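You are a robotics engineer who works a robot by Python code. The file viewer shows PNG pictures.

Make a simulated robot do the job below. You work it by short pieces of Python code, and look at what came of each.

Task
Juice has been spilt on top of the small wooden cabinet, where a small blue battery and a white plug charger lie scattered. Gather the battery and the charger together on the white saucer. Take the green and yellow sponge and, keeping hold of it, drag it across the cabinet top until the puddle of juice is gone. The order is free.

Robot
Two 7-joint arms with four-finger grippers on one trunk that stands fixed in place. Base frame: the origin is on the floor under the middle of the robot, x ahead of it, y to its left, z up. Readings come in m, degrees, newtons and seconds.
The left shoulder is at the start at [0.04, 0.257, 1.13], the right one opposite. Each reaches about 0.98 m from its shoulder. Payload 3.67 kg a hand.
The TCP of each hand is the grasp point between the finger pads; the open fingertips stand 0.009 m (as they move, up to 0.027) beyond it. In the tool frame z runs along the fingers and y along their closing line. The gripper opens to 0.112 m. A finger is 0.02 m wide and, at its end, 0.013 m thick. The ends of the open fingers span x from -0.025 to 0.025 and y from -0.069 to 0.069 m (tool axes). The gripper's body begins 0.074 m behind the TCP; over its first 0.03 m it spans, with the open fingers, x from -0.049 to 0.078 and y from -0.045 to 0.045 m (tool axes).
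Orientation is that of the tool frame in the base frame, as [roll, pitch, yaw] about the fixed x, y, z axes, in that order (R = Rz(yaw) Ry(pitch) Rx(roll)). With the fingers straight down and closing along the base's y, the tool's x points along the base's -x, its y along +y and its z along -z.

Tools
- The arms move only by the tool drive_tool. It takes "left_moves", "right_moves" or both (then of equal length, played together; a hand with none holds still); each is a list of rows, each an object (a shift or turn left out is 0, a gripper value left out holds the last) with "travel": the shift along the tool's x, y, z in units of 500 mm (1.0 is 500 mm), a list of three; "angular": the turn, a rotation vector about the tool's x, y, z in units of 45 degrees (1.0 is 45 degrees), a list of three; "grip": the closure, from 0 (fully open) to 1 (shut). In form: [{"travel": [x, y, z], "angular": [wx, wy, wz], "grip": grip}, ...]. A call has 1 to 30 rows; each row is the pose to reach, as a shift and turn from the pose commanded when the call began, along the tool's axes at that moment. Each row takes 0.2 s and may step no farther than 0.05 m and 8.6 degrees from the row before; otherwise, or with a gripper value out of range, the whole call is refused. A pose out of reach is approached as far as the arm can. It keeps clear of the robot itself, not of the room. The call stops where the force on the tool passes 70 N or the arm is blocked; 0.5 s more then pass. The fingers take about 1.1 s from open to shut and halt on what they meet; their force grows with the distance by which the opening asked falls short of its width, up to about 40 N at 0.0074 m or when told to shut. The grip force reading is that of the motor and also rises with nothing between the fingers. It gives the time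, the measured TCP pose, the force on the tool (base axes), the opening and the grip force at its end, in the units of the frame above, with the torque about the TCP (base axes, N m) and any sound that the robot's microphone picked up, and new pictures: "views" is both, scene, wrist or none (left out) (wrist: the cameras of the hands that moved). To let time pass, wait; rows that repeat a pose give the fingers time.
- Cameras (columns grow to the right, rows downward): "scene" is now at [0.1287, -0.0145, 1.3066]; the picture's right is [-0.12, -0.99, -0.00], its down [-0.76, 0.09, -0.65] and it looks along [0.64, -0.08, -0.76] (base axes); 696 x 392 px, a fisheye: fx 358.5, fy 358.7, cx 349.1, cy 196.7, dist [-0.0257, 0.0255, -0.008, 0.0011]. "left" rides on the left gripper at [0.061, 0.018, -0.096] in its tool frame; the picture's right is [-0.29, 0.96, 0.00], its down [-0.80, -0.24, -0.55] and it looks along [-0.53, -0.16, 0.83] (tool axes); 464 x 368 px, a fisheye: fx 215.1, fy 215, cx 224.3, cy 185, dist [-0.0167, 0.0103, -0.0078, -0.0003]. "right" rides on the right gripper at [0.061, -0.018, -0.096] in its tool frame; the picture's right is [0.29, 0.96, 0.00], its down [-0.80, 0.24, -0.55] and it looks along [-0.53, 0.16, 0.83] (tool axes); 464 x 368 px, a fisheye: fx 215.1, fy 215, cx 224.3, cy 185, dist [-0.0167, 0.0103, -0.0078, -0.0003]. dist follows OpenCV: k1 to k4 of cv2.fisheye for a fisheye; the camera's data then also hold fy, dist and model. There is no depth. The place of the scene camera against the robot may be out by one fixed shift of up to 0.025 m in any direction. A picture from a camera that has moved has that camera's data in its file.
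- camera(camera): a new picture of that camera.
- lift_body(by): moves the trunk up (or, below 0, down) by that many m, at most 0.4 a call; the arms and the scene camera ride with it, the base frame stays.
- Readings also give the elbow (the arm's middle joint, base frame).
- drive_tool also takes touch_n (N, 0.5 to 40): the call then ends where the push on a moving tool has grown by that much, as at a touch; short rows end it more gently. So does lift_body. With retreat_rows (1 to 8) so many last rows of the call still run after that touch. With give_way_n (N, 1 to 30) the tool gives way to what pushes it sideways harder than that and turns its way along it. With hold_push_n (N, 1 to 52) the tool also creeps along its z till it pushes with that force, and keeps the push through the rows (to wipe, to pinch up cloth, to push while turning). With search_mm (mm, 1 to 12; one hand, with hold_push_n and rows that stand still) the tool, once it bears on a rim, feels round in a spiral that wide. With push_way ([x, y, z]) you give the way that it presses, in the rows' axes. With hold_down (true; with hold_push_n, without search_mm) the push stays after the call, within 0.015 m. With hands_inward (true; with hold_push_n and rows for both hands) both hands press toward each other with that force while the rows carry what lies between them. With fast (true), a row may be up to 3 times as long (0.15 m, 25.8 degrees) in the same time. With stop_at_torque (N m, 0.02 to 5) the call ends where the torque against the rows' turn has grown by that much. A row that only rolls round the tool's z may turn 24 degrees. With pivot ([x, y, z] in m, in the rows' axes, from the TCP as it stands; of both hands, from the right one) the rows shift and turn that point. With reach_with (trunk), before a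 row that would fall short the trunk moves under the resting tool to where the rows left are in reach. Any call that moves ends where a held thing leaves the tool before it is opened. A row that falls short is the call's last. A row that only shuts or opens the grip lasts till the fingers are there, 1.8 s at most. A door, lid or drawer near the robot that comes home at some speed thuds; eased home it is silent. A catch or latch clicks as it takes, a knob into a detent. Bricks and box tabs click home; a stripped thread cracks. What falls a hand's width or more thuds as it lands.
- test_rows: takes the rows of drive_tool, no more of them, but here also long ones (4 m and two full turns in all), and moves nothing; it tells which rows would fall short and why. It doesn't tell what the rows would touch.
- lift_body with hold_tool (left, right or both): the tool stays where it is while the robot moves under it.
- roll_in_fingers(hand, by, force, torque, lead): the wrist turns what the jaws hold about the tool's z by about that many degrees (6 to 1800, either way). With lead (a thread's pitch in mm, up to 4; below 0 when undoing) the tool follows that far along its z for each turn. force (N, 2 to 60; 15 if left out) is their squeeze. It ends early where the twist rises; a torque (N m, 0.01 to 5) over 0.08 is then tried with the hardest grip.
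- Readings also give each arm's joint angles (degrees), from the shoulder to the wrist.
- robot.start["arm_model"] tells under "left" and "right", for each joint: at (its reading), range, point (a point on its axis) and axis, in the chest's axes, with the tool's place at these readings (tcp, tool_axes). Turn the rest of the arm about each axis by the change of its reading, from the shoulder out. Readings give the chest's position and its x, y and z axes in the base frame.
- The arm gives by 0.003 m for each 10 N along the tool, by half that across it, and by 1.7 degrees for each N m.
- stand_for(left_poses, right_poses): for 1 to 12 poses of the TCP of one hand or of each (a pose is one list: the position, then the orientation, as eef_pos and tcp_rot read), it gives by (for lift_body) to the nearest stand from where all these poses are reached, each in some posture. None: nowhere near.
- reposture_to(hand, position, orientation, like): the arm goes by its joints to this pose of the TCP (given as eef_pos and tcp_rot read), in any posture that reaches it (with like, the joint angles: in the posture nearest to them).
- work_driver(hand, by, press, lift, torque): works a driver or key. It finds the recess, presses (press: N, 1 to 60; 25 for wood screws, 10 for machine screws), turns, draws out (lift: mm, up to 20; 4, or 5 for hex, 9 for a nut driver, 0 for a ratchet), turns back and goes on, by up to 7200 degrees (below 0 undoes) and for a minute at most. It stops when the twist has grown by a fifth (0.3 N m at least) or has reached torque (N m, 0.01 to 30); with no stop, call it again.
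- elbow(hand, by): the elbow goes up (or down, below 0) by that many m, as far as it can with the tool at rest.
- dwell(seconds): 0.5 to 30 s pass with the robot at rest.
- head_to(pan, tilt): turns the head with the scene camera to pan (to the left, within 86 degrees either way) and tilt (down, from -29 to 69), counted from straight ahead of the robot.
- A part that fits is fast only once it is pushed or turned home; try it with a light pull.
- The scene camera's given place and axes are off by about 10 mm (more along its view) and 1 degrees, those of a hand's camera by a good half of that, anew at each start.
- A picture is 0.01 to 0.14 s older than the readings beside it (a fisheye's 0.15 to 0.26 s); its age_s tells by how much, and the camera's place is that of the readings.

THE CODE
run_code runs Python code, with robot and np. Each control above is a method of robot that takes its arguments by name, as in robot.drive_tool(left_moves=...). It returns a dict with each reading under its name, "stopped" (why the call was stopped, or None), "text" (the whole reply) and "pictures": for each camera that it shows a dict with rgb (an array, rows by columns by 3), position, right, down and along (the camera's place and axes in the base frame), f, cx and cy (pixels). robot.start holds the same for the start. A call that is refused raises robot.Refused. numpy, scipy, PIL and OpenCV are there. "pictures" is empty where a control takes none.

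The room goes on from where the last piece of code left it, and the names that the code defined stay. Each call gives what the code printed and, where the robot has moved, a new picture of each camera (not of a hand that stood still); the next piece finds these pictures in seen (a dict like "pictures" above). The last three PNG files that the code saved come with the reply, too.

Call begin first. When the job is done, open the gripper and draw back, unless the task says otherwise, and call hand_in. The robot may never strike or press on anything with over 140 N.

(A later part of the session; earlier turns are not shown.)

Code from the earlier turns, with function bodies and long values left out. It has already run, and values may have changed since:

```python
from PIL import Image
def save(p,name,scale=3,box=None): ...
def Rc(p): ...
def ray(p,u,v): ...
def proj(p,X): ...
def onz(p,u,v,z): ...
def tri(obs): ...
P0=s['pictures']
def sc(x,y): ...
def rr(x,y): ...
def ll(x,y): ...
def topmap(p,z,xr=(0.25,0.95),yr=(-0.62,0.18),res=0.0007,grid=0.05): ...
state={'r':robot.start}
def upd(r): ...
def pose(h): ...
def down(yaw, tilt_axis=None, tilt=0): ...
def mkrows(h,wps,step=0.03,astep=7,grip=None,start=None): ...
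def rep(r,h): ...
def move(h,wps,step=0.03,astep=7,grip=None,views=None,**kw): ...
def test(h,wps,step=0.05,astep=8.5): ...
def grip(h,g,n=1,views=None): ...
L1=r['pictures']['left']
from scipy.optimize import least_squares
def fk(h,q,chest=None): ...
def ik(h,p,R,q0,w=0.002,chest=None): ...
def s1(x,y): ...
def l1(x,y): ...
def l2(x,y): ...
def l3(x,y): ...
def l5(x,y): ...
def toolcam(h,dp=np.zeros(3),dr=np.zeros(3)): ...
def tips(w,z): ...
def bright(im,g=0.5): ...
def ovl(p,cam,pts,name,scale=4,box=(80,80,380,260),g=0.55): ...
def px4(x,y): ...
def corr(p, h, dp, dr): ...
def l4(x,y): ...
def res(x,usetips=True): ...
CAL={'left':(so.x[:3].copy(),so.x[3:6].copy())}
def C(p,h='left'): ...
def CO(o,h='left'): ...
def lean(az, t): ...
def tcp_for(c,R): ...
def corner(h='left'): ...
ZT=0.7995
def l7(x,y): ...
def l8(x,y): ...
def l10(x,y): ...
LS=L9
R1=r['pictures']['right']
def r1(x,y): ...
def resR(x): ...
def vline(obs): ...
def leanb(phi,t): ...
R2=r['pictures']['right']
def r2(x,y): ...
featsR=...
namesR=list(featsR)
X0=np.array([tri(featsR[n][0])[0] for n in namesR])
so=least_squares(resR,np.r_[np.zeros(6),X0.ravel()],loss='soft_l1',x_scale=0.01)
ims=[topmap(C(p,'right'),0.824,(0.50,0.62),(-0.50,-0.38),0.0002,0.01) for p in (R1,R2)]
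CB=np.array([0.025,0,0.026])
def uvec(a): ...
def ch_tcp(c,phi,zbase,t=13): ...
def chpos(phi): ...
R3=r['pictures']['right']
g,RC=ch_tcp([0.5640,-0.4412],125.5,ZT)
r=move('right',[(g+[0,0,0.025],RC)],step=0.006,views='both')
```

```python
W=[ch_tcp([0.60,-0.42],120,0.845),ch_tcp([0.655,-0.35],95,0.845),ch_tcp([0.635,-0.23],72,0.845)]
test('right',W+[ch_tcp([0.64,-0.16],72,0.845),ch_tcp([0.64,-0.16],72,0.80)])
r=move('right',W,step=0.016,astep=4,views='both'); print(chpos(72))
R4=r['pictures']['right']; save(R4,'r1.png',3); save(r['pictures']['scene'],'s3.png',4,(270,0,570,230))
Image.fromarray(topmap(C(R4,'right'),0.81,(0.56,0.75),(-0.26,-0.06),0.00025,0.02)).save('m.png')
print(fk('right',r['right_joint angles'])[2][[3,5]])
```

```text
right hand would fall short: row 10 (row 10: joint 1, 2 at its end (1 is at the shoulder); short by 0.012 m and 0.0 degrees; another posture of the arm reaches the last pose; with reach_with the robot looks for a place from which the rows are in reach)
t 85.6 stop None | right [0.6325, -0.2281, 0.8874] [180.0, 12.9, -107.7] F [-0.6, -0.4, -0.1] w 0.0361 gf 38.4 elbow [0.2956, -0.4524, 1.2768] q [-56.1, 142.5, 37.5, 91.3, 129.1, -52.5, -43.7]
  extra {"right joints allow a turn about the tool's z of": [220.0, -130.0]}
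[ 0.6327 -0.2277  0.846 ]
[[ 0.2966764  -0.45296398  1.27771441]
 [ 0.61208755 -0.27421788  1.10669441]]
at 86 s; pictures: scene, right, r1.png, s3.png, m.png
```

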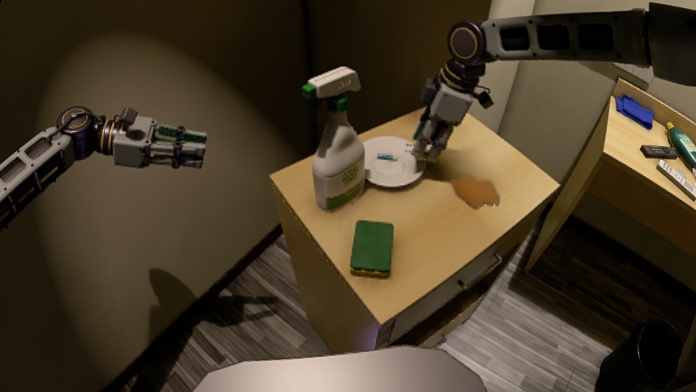

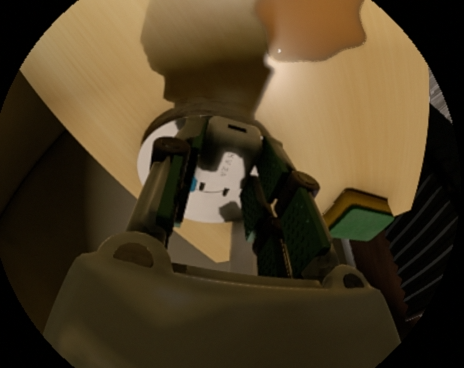

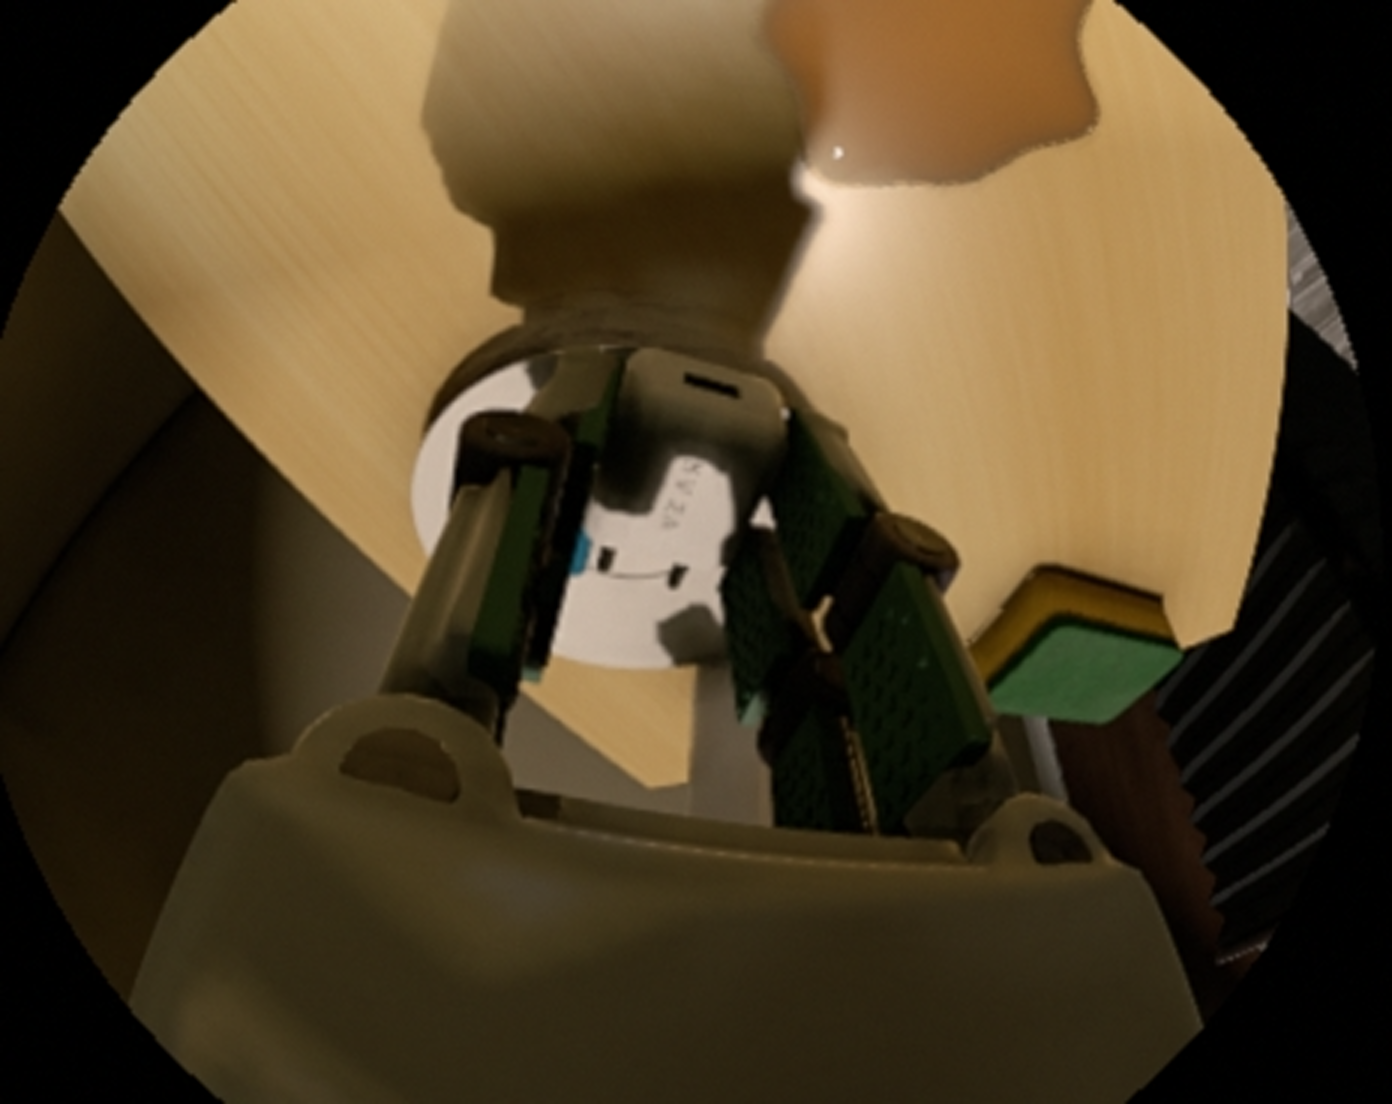

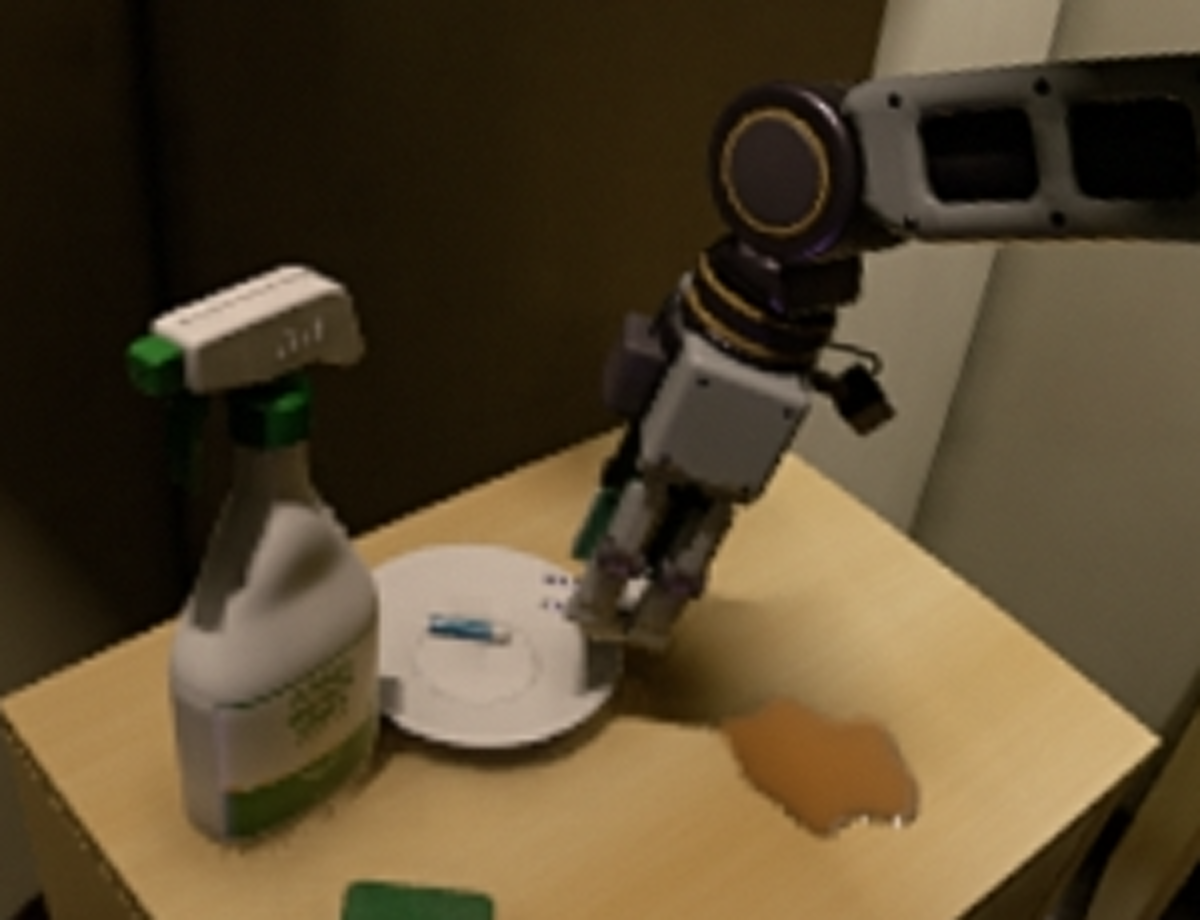

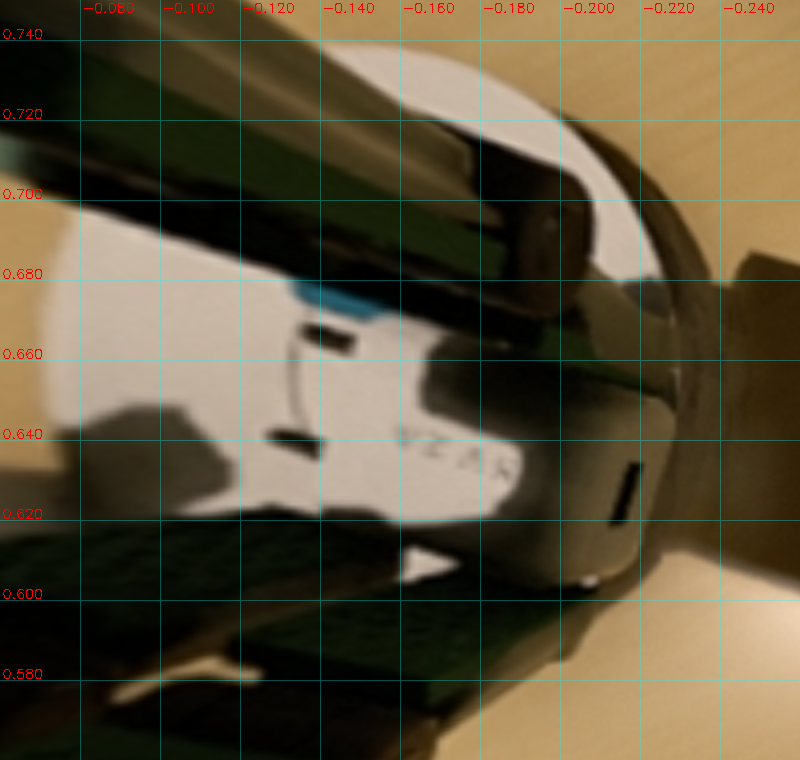

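```python
r=upd(robot.lift_body(by=-0.08,hold_tool='both')); rep(r,'left'); rep(r,'right'); print(r['chest position'])
test('right',[ch_tcp([0.639,-0.163],72,0.835),ch_tcp([0.639,-0.163],72,0.80)])
for c,z in (([0.639,-0.163],0.805),):
    g,R=ch_tcp(c,72,z); q,e=ik('right',g,R,r['right_joint angles']); print(q.round(),e,fk('right',q)[2][[3,5]].round(3))
```

```text
t 87.5 stop None | left [0.6185, 0.2147, 0.9345] [-179.2, -65.0, -84.7] F [-0.1, 0.1, -0.1] w 0.0193 gf 0.1 elbow [0.2188, 0.559, 1.0352] q [81.6, 64.5, -82.7, 90.8, -32.4, 60.9, -75.9]
t 87.5 stop None | right [0.6335, -0.2288, 0.888] [180.0, 12.9, -107.8] F [-0.8, 0.0, -0.5] w 0.0361 gf 39.1 elbow [0.2745, -0.4596, 1.2252] q [-49.8, 141.2, 40.1, 90.8, 131.1, -60.7, -43.3]
[0.0057, 0.0007, 1.0579]
every row is in reach
[-58. 147.  46.  88. 127. -57. -37.] 0.00017086937739163588 [[ 0.315 -0.426  1.201]
 [ 0.623 -0.211  1.062]]
at 88 s; pictures: scene
```

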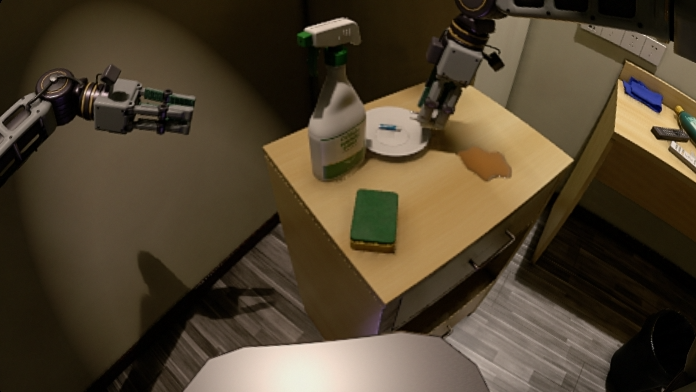

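```python
r=move('right',[ch_tcp([0.636,-0.18],71,0.835),ch_tcp([0.639,-0.164],71,0.825)],step=0.006,views='both',touch_n=3); print(chpos(71),r['chest position'])
R5=r['pictures']['right']; save(R5,'r1.png',3); save(r['pictures']['scene'],'s3.png',5,(280,0,520,200))
save(robot.camera(camera='left')['pictures']['left'],'l3.png',8,(170,0,300,110))
```

```text
t 90.6 stop None | right [0.6373, -0.1636, 0.8672] [-179.7, 12.9, -109.2] F [-0.3, 0.6, -1.0] w 0.0361 gf 38.4 elbow [0.303, -0.4306, 1.2146] q [-54.9, 146.9, 44.8, 90.1, 128.4, -57.7, -34.8]
  extra {"right joints allow a turn about the tool's z of": [200.0, -140.0]}
[ 0.6375 -0.1632  0.8258] [0.0059, 0.0011, 1.0577]
at 91 s; pictures: scene, right, r1.png, s3.png, l3.png
```

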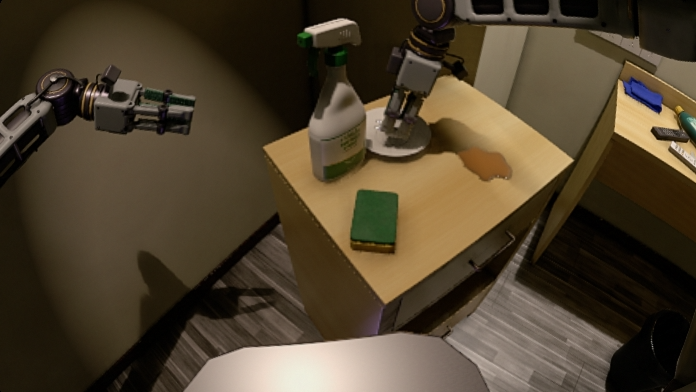

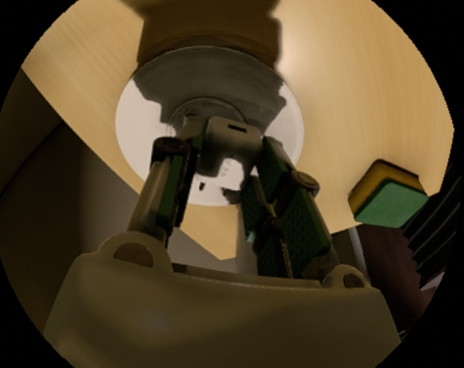

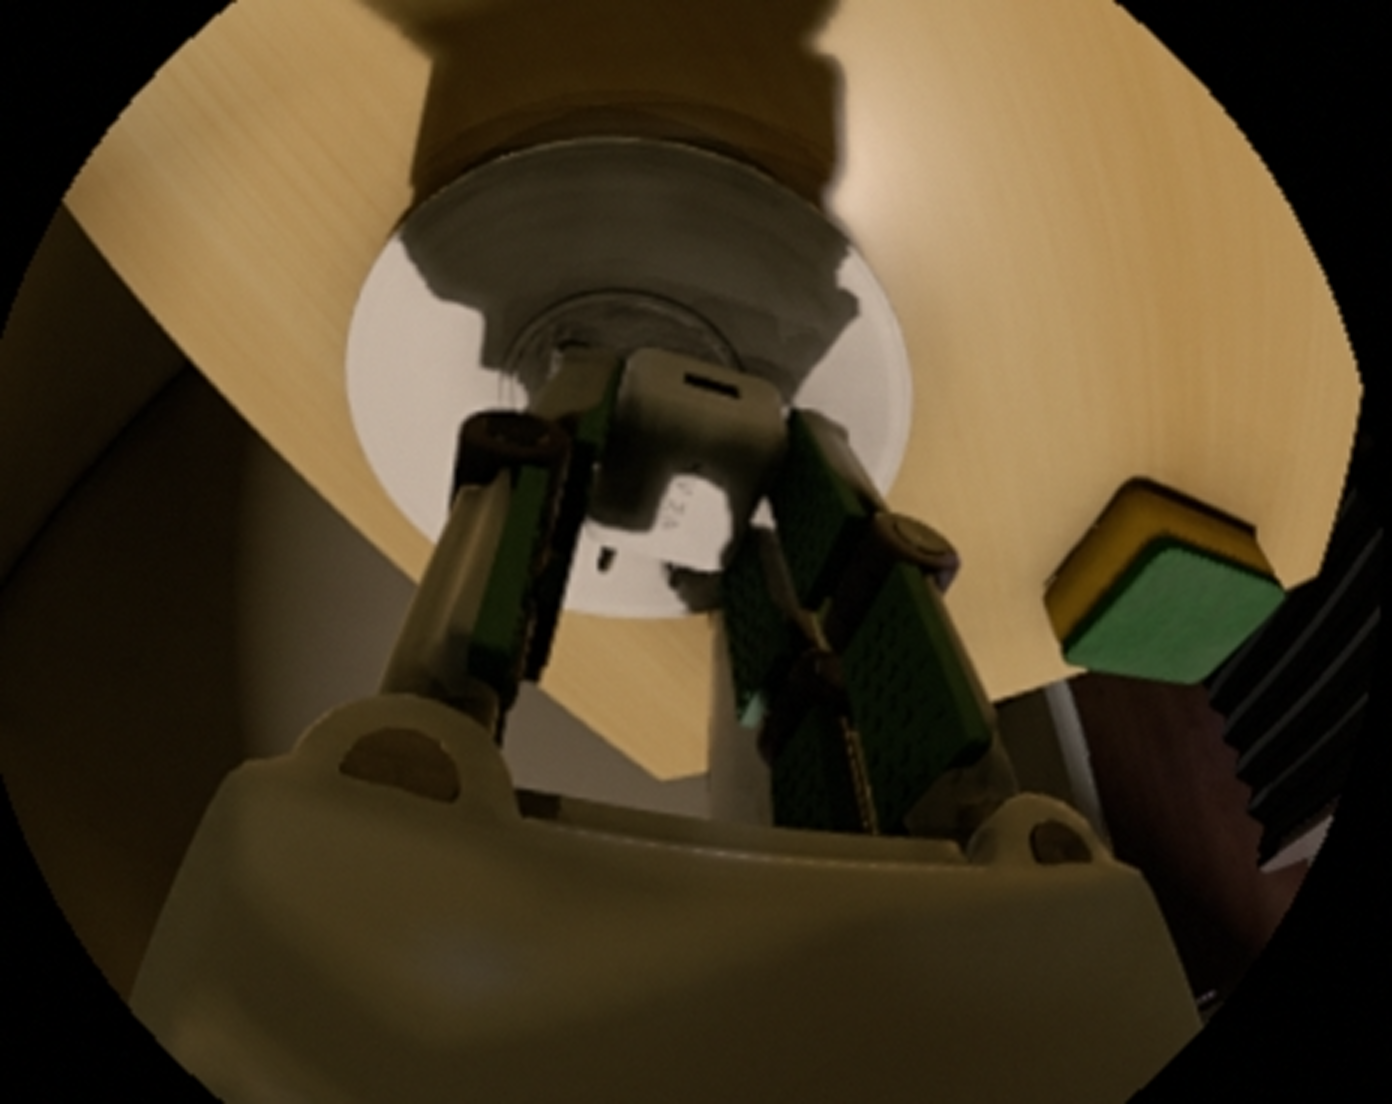

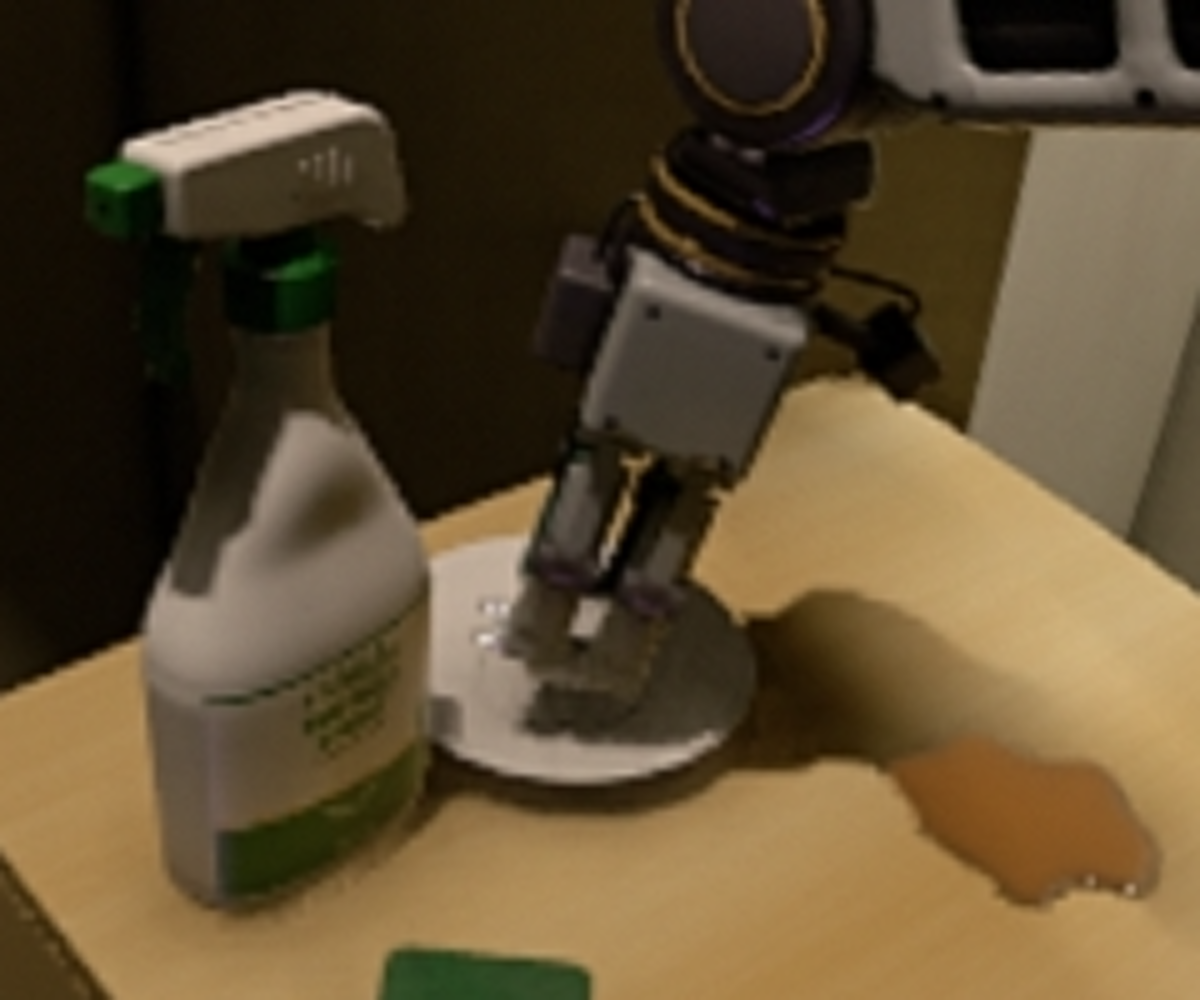

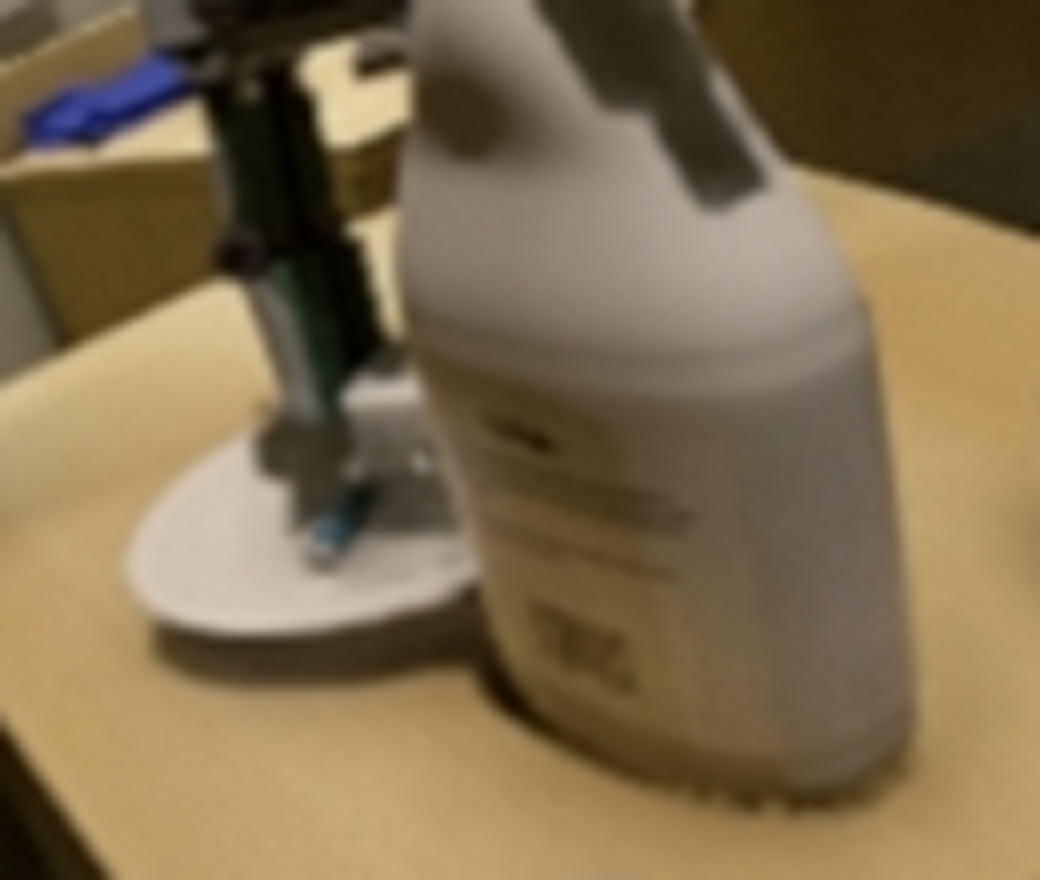

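```python
r=move('right',[ch_tcp([0.641,-0.164],71,0.815)],step=0.003,touch_n=3); print(chpos(71))
r=move('right',[ch_tcp([0.641,-0.164],71,0.800)],step=0.001,views='both',touch_n=2.5); print(chpos(71),r['right_wrist_torque'])
R5=r['pictures']['right']; save(bright(R5['rgb'],0.7),'r1.png',4,(100,30,340,230)); save(r['pictures']['scene'],'s3.png',10,(350,80,450,170))
save(robot.camera(camera='left')['pictures']['left'],'l3.png',12,(180,30,250,90))
```

```text
t 91.8 stop None | right [0.6421, -0.1658, 0.8566] [-179.9, 13.3, -108.8] F [-0.2, -1.5, -0.9] w 0.0361 gf 38.4 elbow [0.3101, -0.4322, 1.2038] q [-57.3, 146.3, 46.2, 89.1, 127.2, -57.6, -35.6]
  extra {"right joints allow a turn about the tool's z of": [200.0, -140.0]}
[ 0.6424 -0.1652  0.815 ]
t 94.5 stop stopped in row 11 (right hand): the force on the tool changed by as much as was asked; the commanded pose now lies on the row's line, as far along as the tool got | right [0.6406, -0.1644, 0.8469] [-179.9, 13.3, -108.7] F [-0.3, 0.3, 0.8] w 0.0361 gf 38.7 elbow [0.3115, -0.4352, 1.2024] q [-57.9, 146.4, 45.9, 89.4, 126.7, -56.6, -35.3]
  extra {"right joints allow a turn about the tool's z of": [200.0, -140.0], 'stopped in row 11 (right hand)': "the force on the tool changed by as much as was asked; the commanded pose now lies on the row's line, as far along as the tool got"}
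[ 0.6409 -0.1638  0.8053] [0.01, 0.0, -0.03]
at 95 s; pictures: scene, right, r1.png, s3.png, l3.png
```

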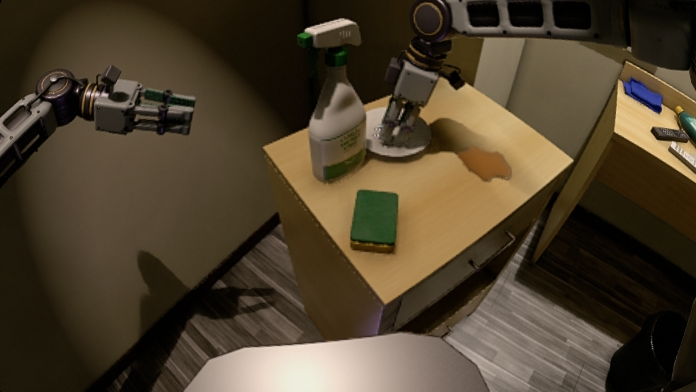

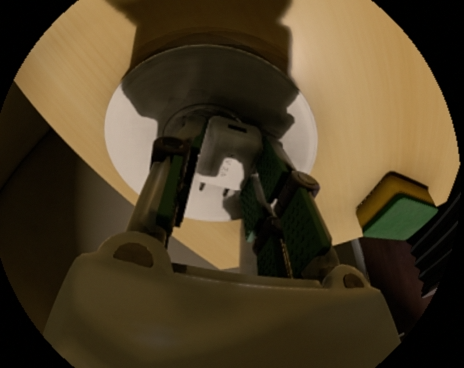

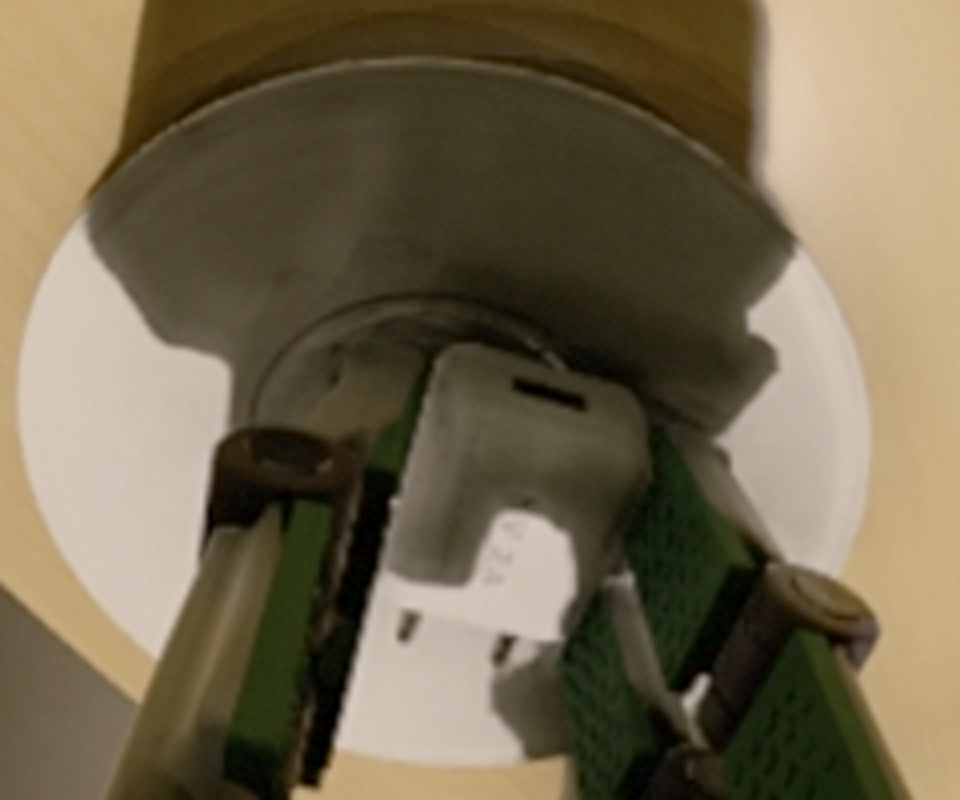

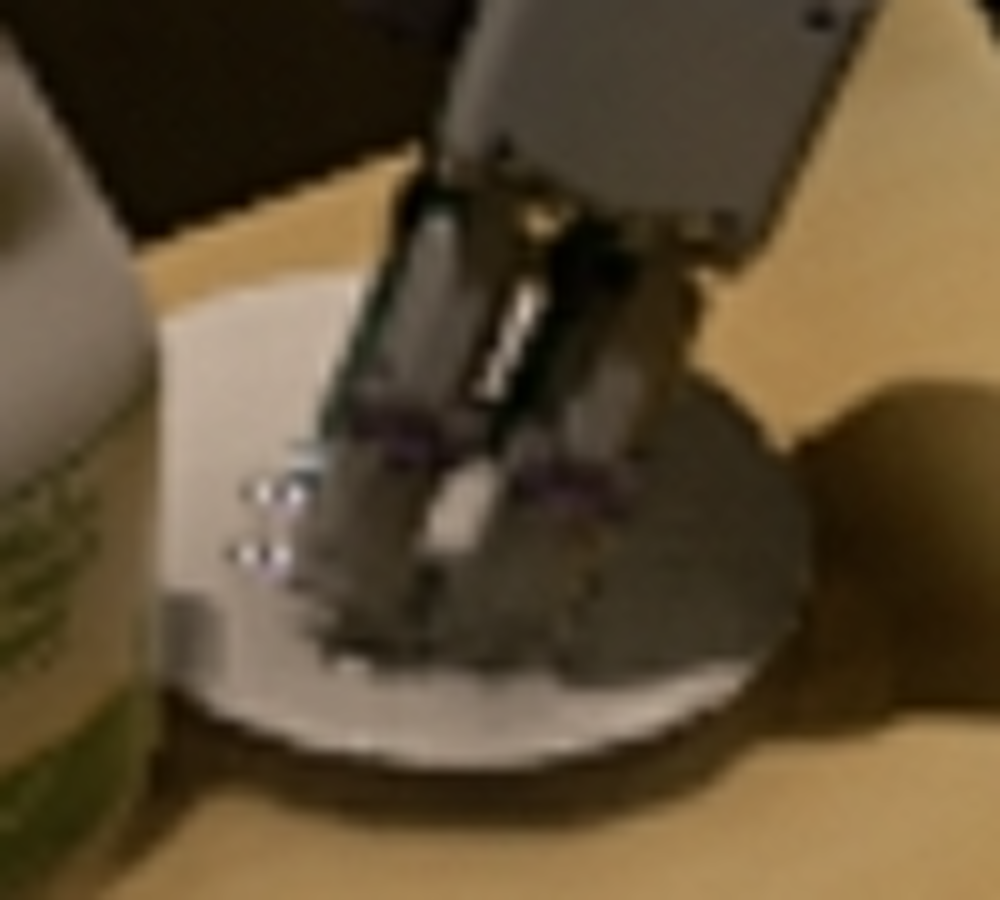

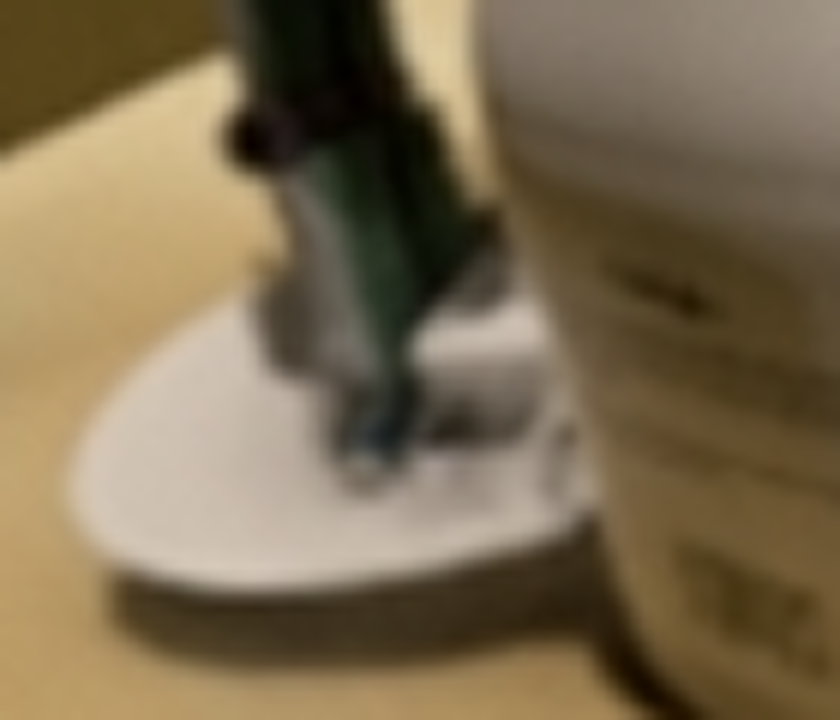

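```python
p,R=pose('right')
row=mkrows('right',[(p+[0,0,0.0005],R)])[0]
r=upd(robot.drive_tool(right_moves=[dict(row,grip=g) for g in (0.72,0.68,0.65,0.62,0.60,0.60)])); rep(r,'right')
r=move('right',[ch_tcp([0.641,-0.166],71,0.832),ch_tcp([0.635,-0.19],71,0.85)],step=0.006)
r=move('right',[ch_tcp([0.60,-0.27],60,0.89)],step=0.02,grip=0.0,views='both')
R5=r['pictures']['right']; save(bright(R5['rgb'],0.8),'r1.png',3); save(r['pictures']['scene'],'s3.png',10,(350,80,450,170))
```

```text
t 96.1 stop None | right [0.6402, -0.1631, 0.8476] [179.9, 13.0, -108.8] F [0.3, -1.0, -1.0] w 0.0454 gf 0.0 elbow [0.3118, -0.4285, 1.1993] q [-57.9, 146.6, 46.0, 89.2, 126.9, -57.1, -35.3]
  extra {"right joints allow a turn about the tool's z of": [200.0, -140.0]}
t 98.7 stop None | right [0.6355, -0.1915, 0.891] [179.9, 13.0, -109.3] F [0.4, 0.1, -0.6] w 0.0454 gf 0.0 elbow [0.2904, -0.4501, 1.2132] q [-53.6, 142.7, 46.3, 90.3, 127.6, -61.9, -36.6]
  extra {"right joints allow a turn about the tool's z of": [210.0, -140.0]}
t 100.2 stop None | right [0.5991, -0.2703, 0.9309] [180.0, 12.8, -120.0] F [0.2, 0.2, 0.3] w 0.1113 gf 0.0 elbow [0.2243, -0.5043, 1.2232] q [-42.6, 131.4, 40.7, 98.5, 124.2, -65.5, -28.6]
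  extra {"right joints allow a turn about the tool's z of": [210.0, -150.0]}
at 100 s; pictures: scene, right, r1.png, s3.png
```

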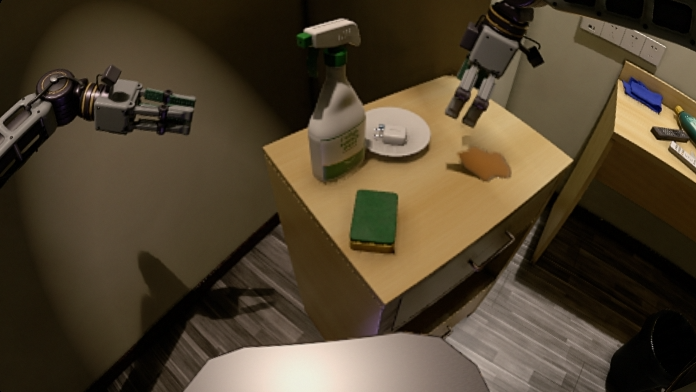

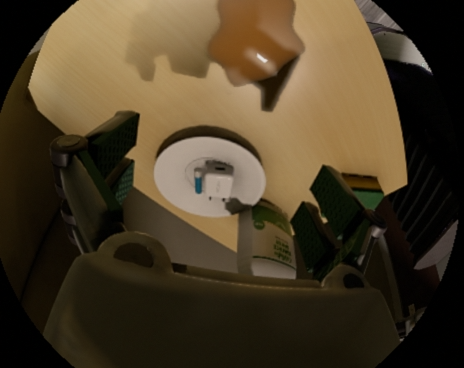

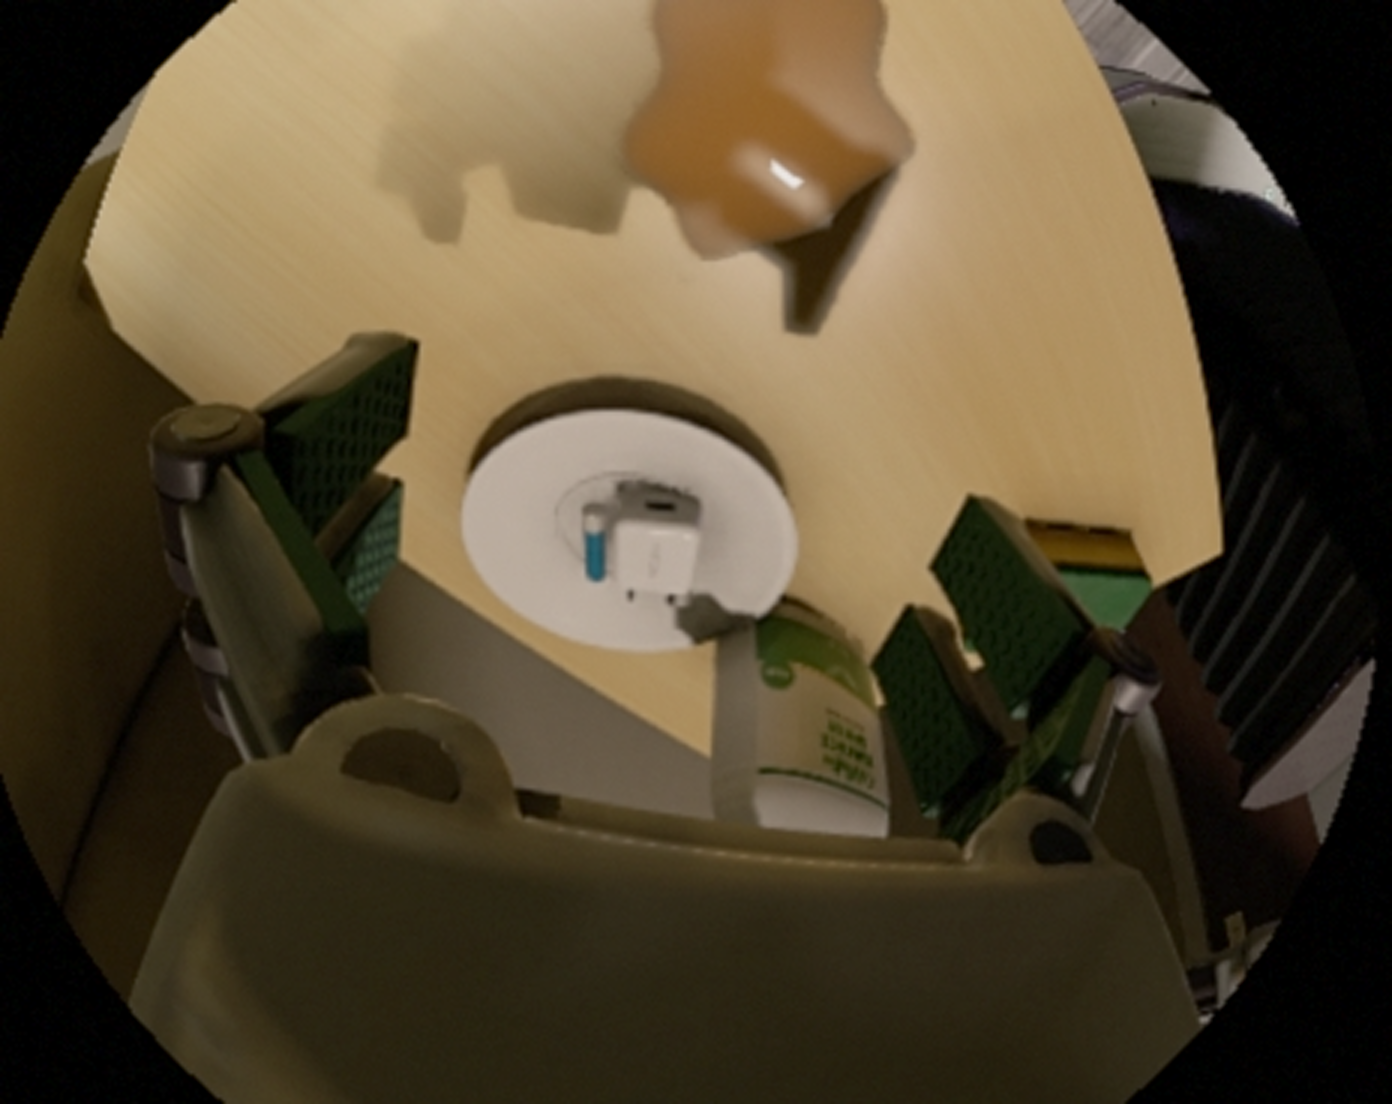

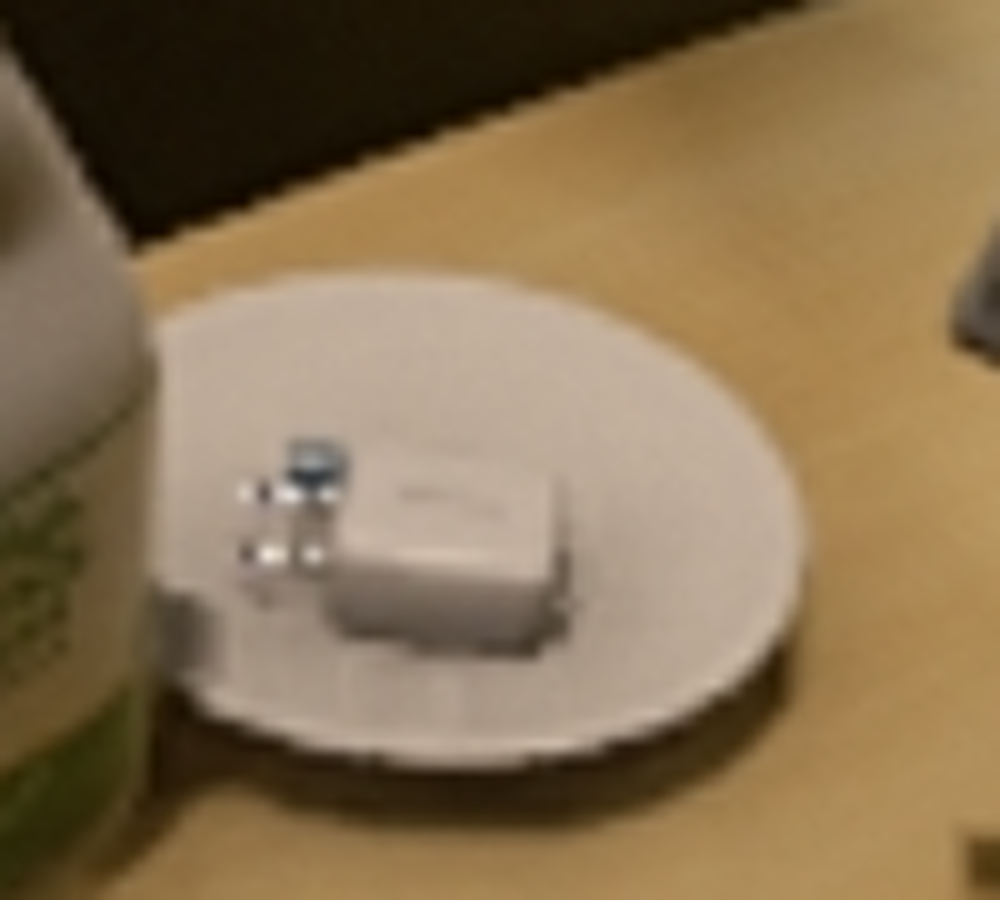

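```python
RS=down(-15)
test('right',[([0.47,-0.22,0.94],RS),([0.445,-0.09,0.92],RS),([0.445,-0.09,0.83],RS)])
qr=state['r']['right_joint angles']
for q0 in (qr,[100,30,90,100,80,90,100],[100,30,-90,100,-80,90,100],[100,30,90,100,-100,-90,-70]):
  for p in ([0.445,-0.09,0.83],[0.50,-0.28,0.83],[0.63,-0.38,0.83]):
    q,e=ik('right',np.array(p),RS,q0);print(p,q.round(),round(e,3),fk('right',q)[2][[3,5]].round(3).tolist())
```

```text
every row is in reach
[0.445, -0.09, 0.83] [-55. 147.  53. 119. 110. -63.  87.] 0.001 [[0.304, -0.424, 1.222], [0.445, -0.09, 1.052]]
[0.5, -0.28, 0.83] [-32. 147.  15. 115. 129. -49.  50.] 0.001 [[0.226, -0.439, 1.297], [0.5, -0.28, 1.052]]
[0.63, -0.38, 0.83] [-49. 142.  24.  84. 130. -62.  32.] 0.0 [[0.276, -0.46, 1.223], [0.63, -0.38, 1.052]]
[0.445, -0.09, 0.83] [130. -23. 147. 100.  60.  77. 147.] 17.333 [[0.312, -0.133, 1.25], [0.566, -0.347, 1.026]]
[0.5, -0.28, 0.83] [135. -23. 147. 107.  54.  60. 145.] 5.397 [[0.292, -0.133, 1.275], [0.529, -0.363, 1.049]]
[0.63, -0.38, 0.83] [118. -23. 132.  84.  59.  66. 151.] 0.001 [[0.344, -0.139, 1.197], [0.63, -0.38, 1.052]]
[0.445, -0.09, 0.83] [ 107.   41. -108.  119.   98.  -78.   91.] 0.002 [[0.317, -0.461, 1.132], [0.445, -0.09, 1.051]]
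[0.5, -0.28, 0.83] [ 121.   50. -147.   83.  -36.   66.  172.] 14.261 [[0.261, -0.511, 1.162], [0.615, -0.433, 0.993]]
[0.63, -0.38, 0.83] [ 109.   33. -147.   45.  -33.   81.  172.] 8.79 [[0.337, -0.431, 1.133], [0.723, -0.477, 1.035]]
[0.445, -0.09, 0.83] [ 130.  -23.  147.  100. -120.  -77.  -33.] 17.33 [[0.312, -0.133, 1.25], [0.566, -0.347, 1.026]]
[0.5, -0.28, 0.83] [ 135.  -23.  147.  107. -126.  -60.  -35.] 5.394 [[0.292, -0.133, 1.275], [0.529, -0.363, 1.049]]
[0.63, -0.38, 0.83] [ 118.  -23.  132.   84. -121.  -66.  -29.] 0.001 [[0.344, -0.139, 1.197], [0.63, -0.38, 1.052]]
at 100 s; pictures: scene
```

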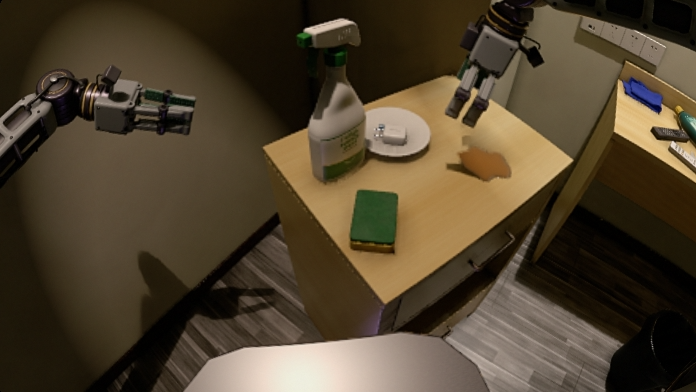

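```python
r=move('right',[([0.47,-0.23,0.94],RS),([0.44,-0.15,0.93],RS)],step=0.02,astep=6,views='wrist')
R6=r['pictures']['right']
r=move('right',[([0.445,-0.09,0.90],RS)],step=0.015,views='both')
R7=r['pictures']['right']; save(R7,'r1.png',3)
ims=[topmap(C(p,'right'),0.83,(0.37,0.53),(-0.17,-0.01),0.00025,0.01) for p in (R6,R7)]+[topmap(C(p,'left'),0.83,(0.37,0.53),(-0.17,-0.01),0.00025,0.01) for p in (P0['left'],L1)]
Image.fromarray(np.vstack([np.hstack(ims[:2]),np.hstack(ims[2:])])).save('m.png')
```

```text
t 104.3 stop None | right [0.4398, -0.151, 0.9304] [179.8, 0.3, 165.1] F [-0.2, 0.4, 0.8] w 0.1113 gf 0.1 elbow [0.2279, -0.4776, 1.2601] q [-38.6, 137.0, 50.2, 122.8, 120.1, -72.2, 76.8]
  extra {"right joints allow a turn about the tool's z of": [100.0, -250.0]}
t 106.3 stop None | right [0.4454, -0.0886, 0.8978] [-179.9, -0.5, 165.1] F [-0.6, -0.2, 0.6] w 0.1113 gf 0.0 elbow [0.2786, -0.4297, 1.2558] q [-47.0, 146.2, 55.2, 118.8, 118.7, -68.6, 83.3]
  extra {"right joints allow a turn about the tool's z of": [90.0, -260.0]}
at 106 s; pictures: scene, right, r1.png, m.png
```

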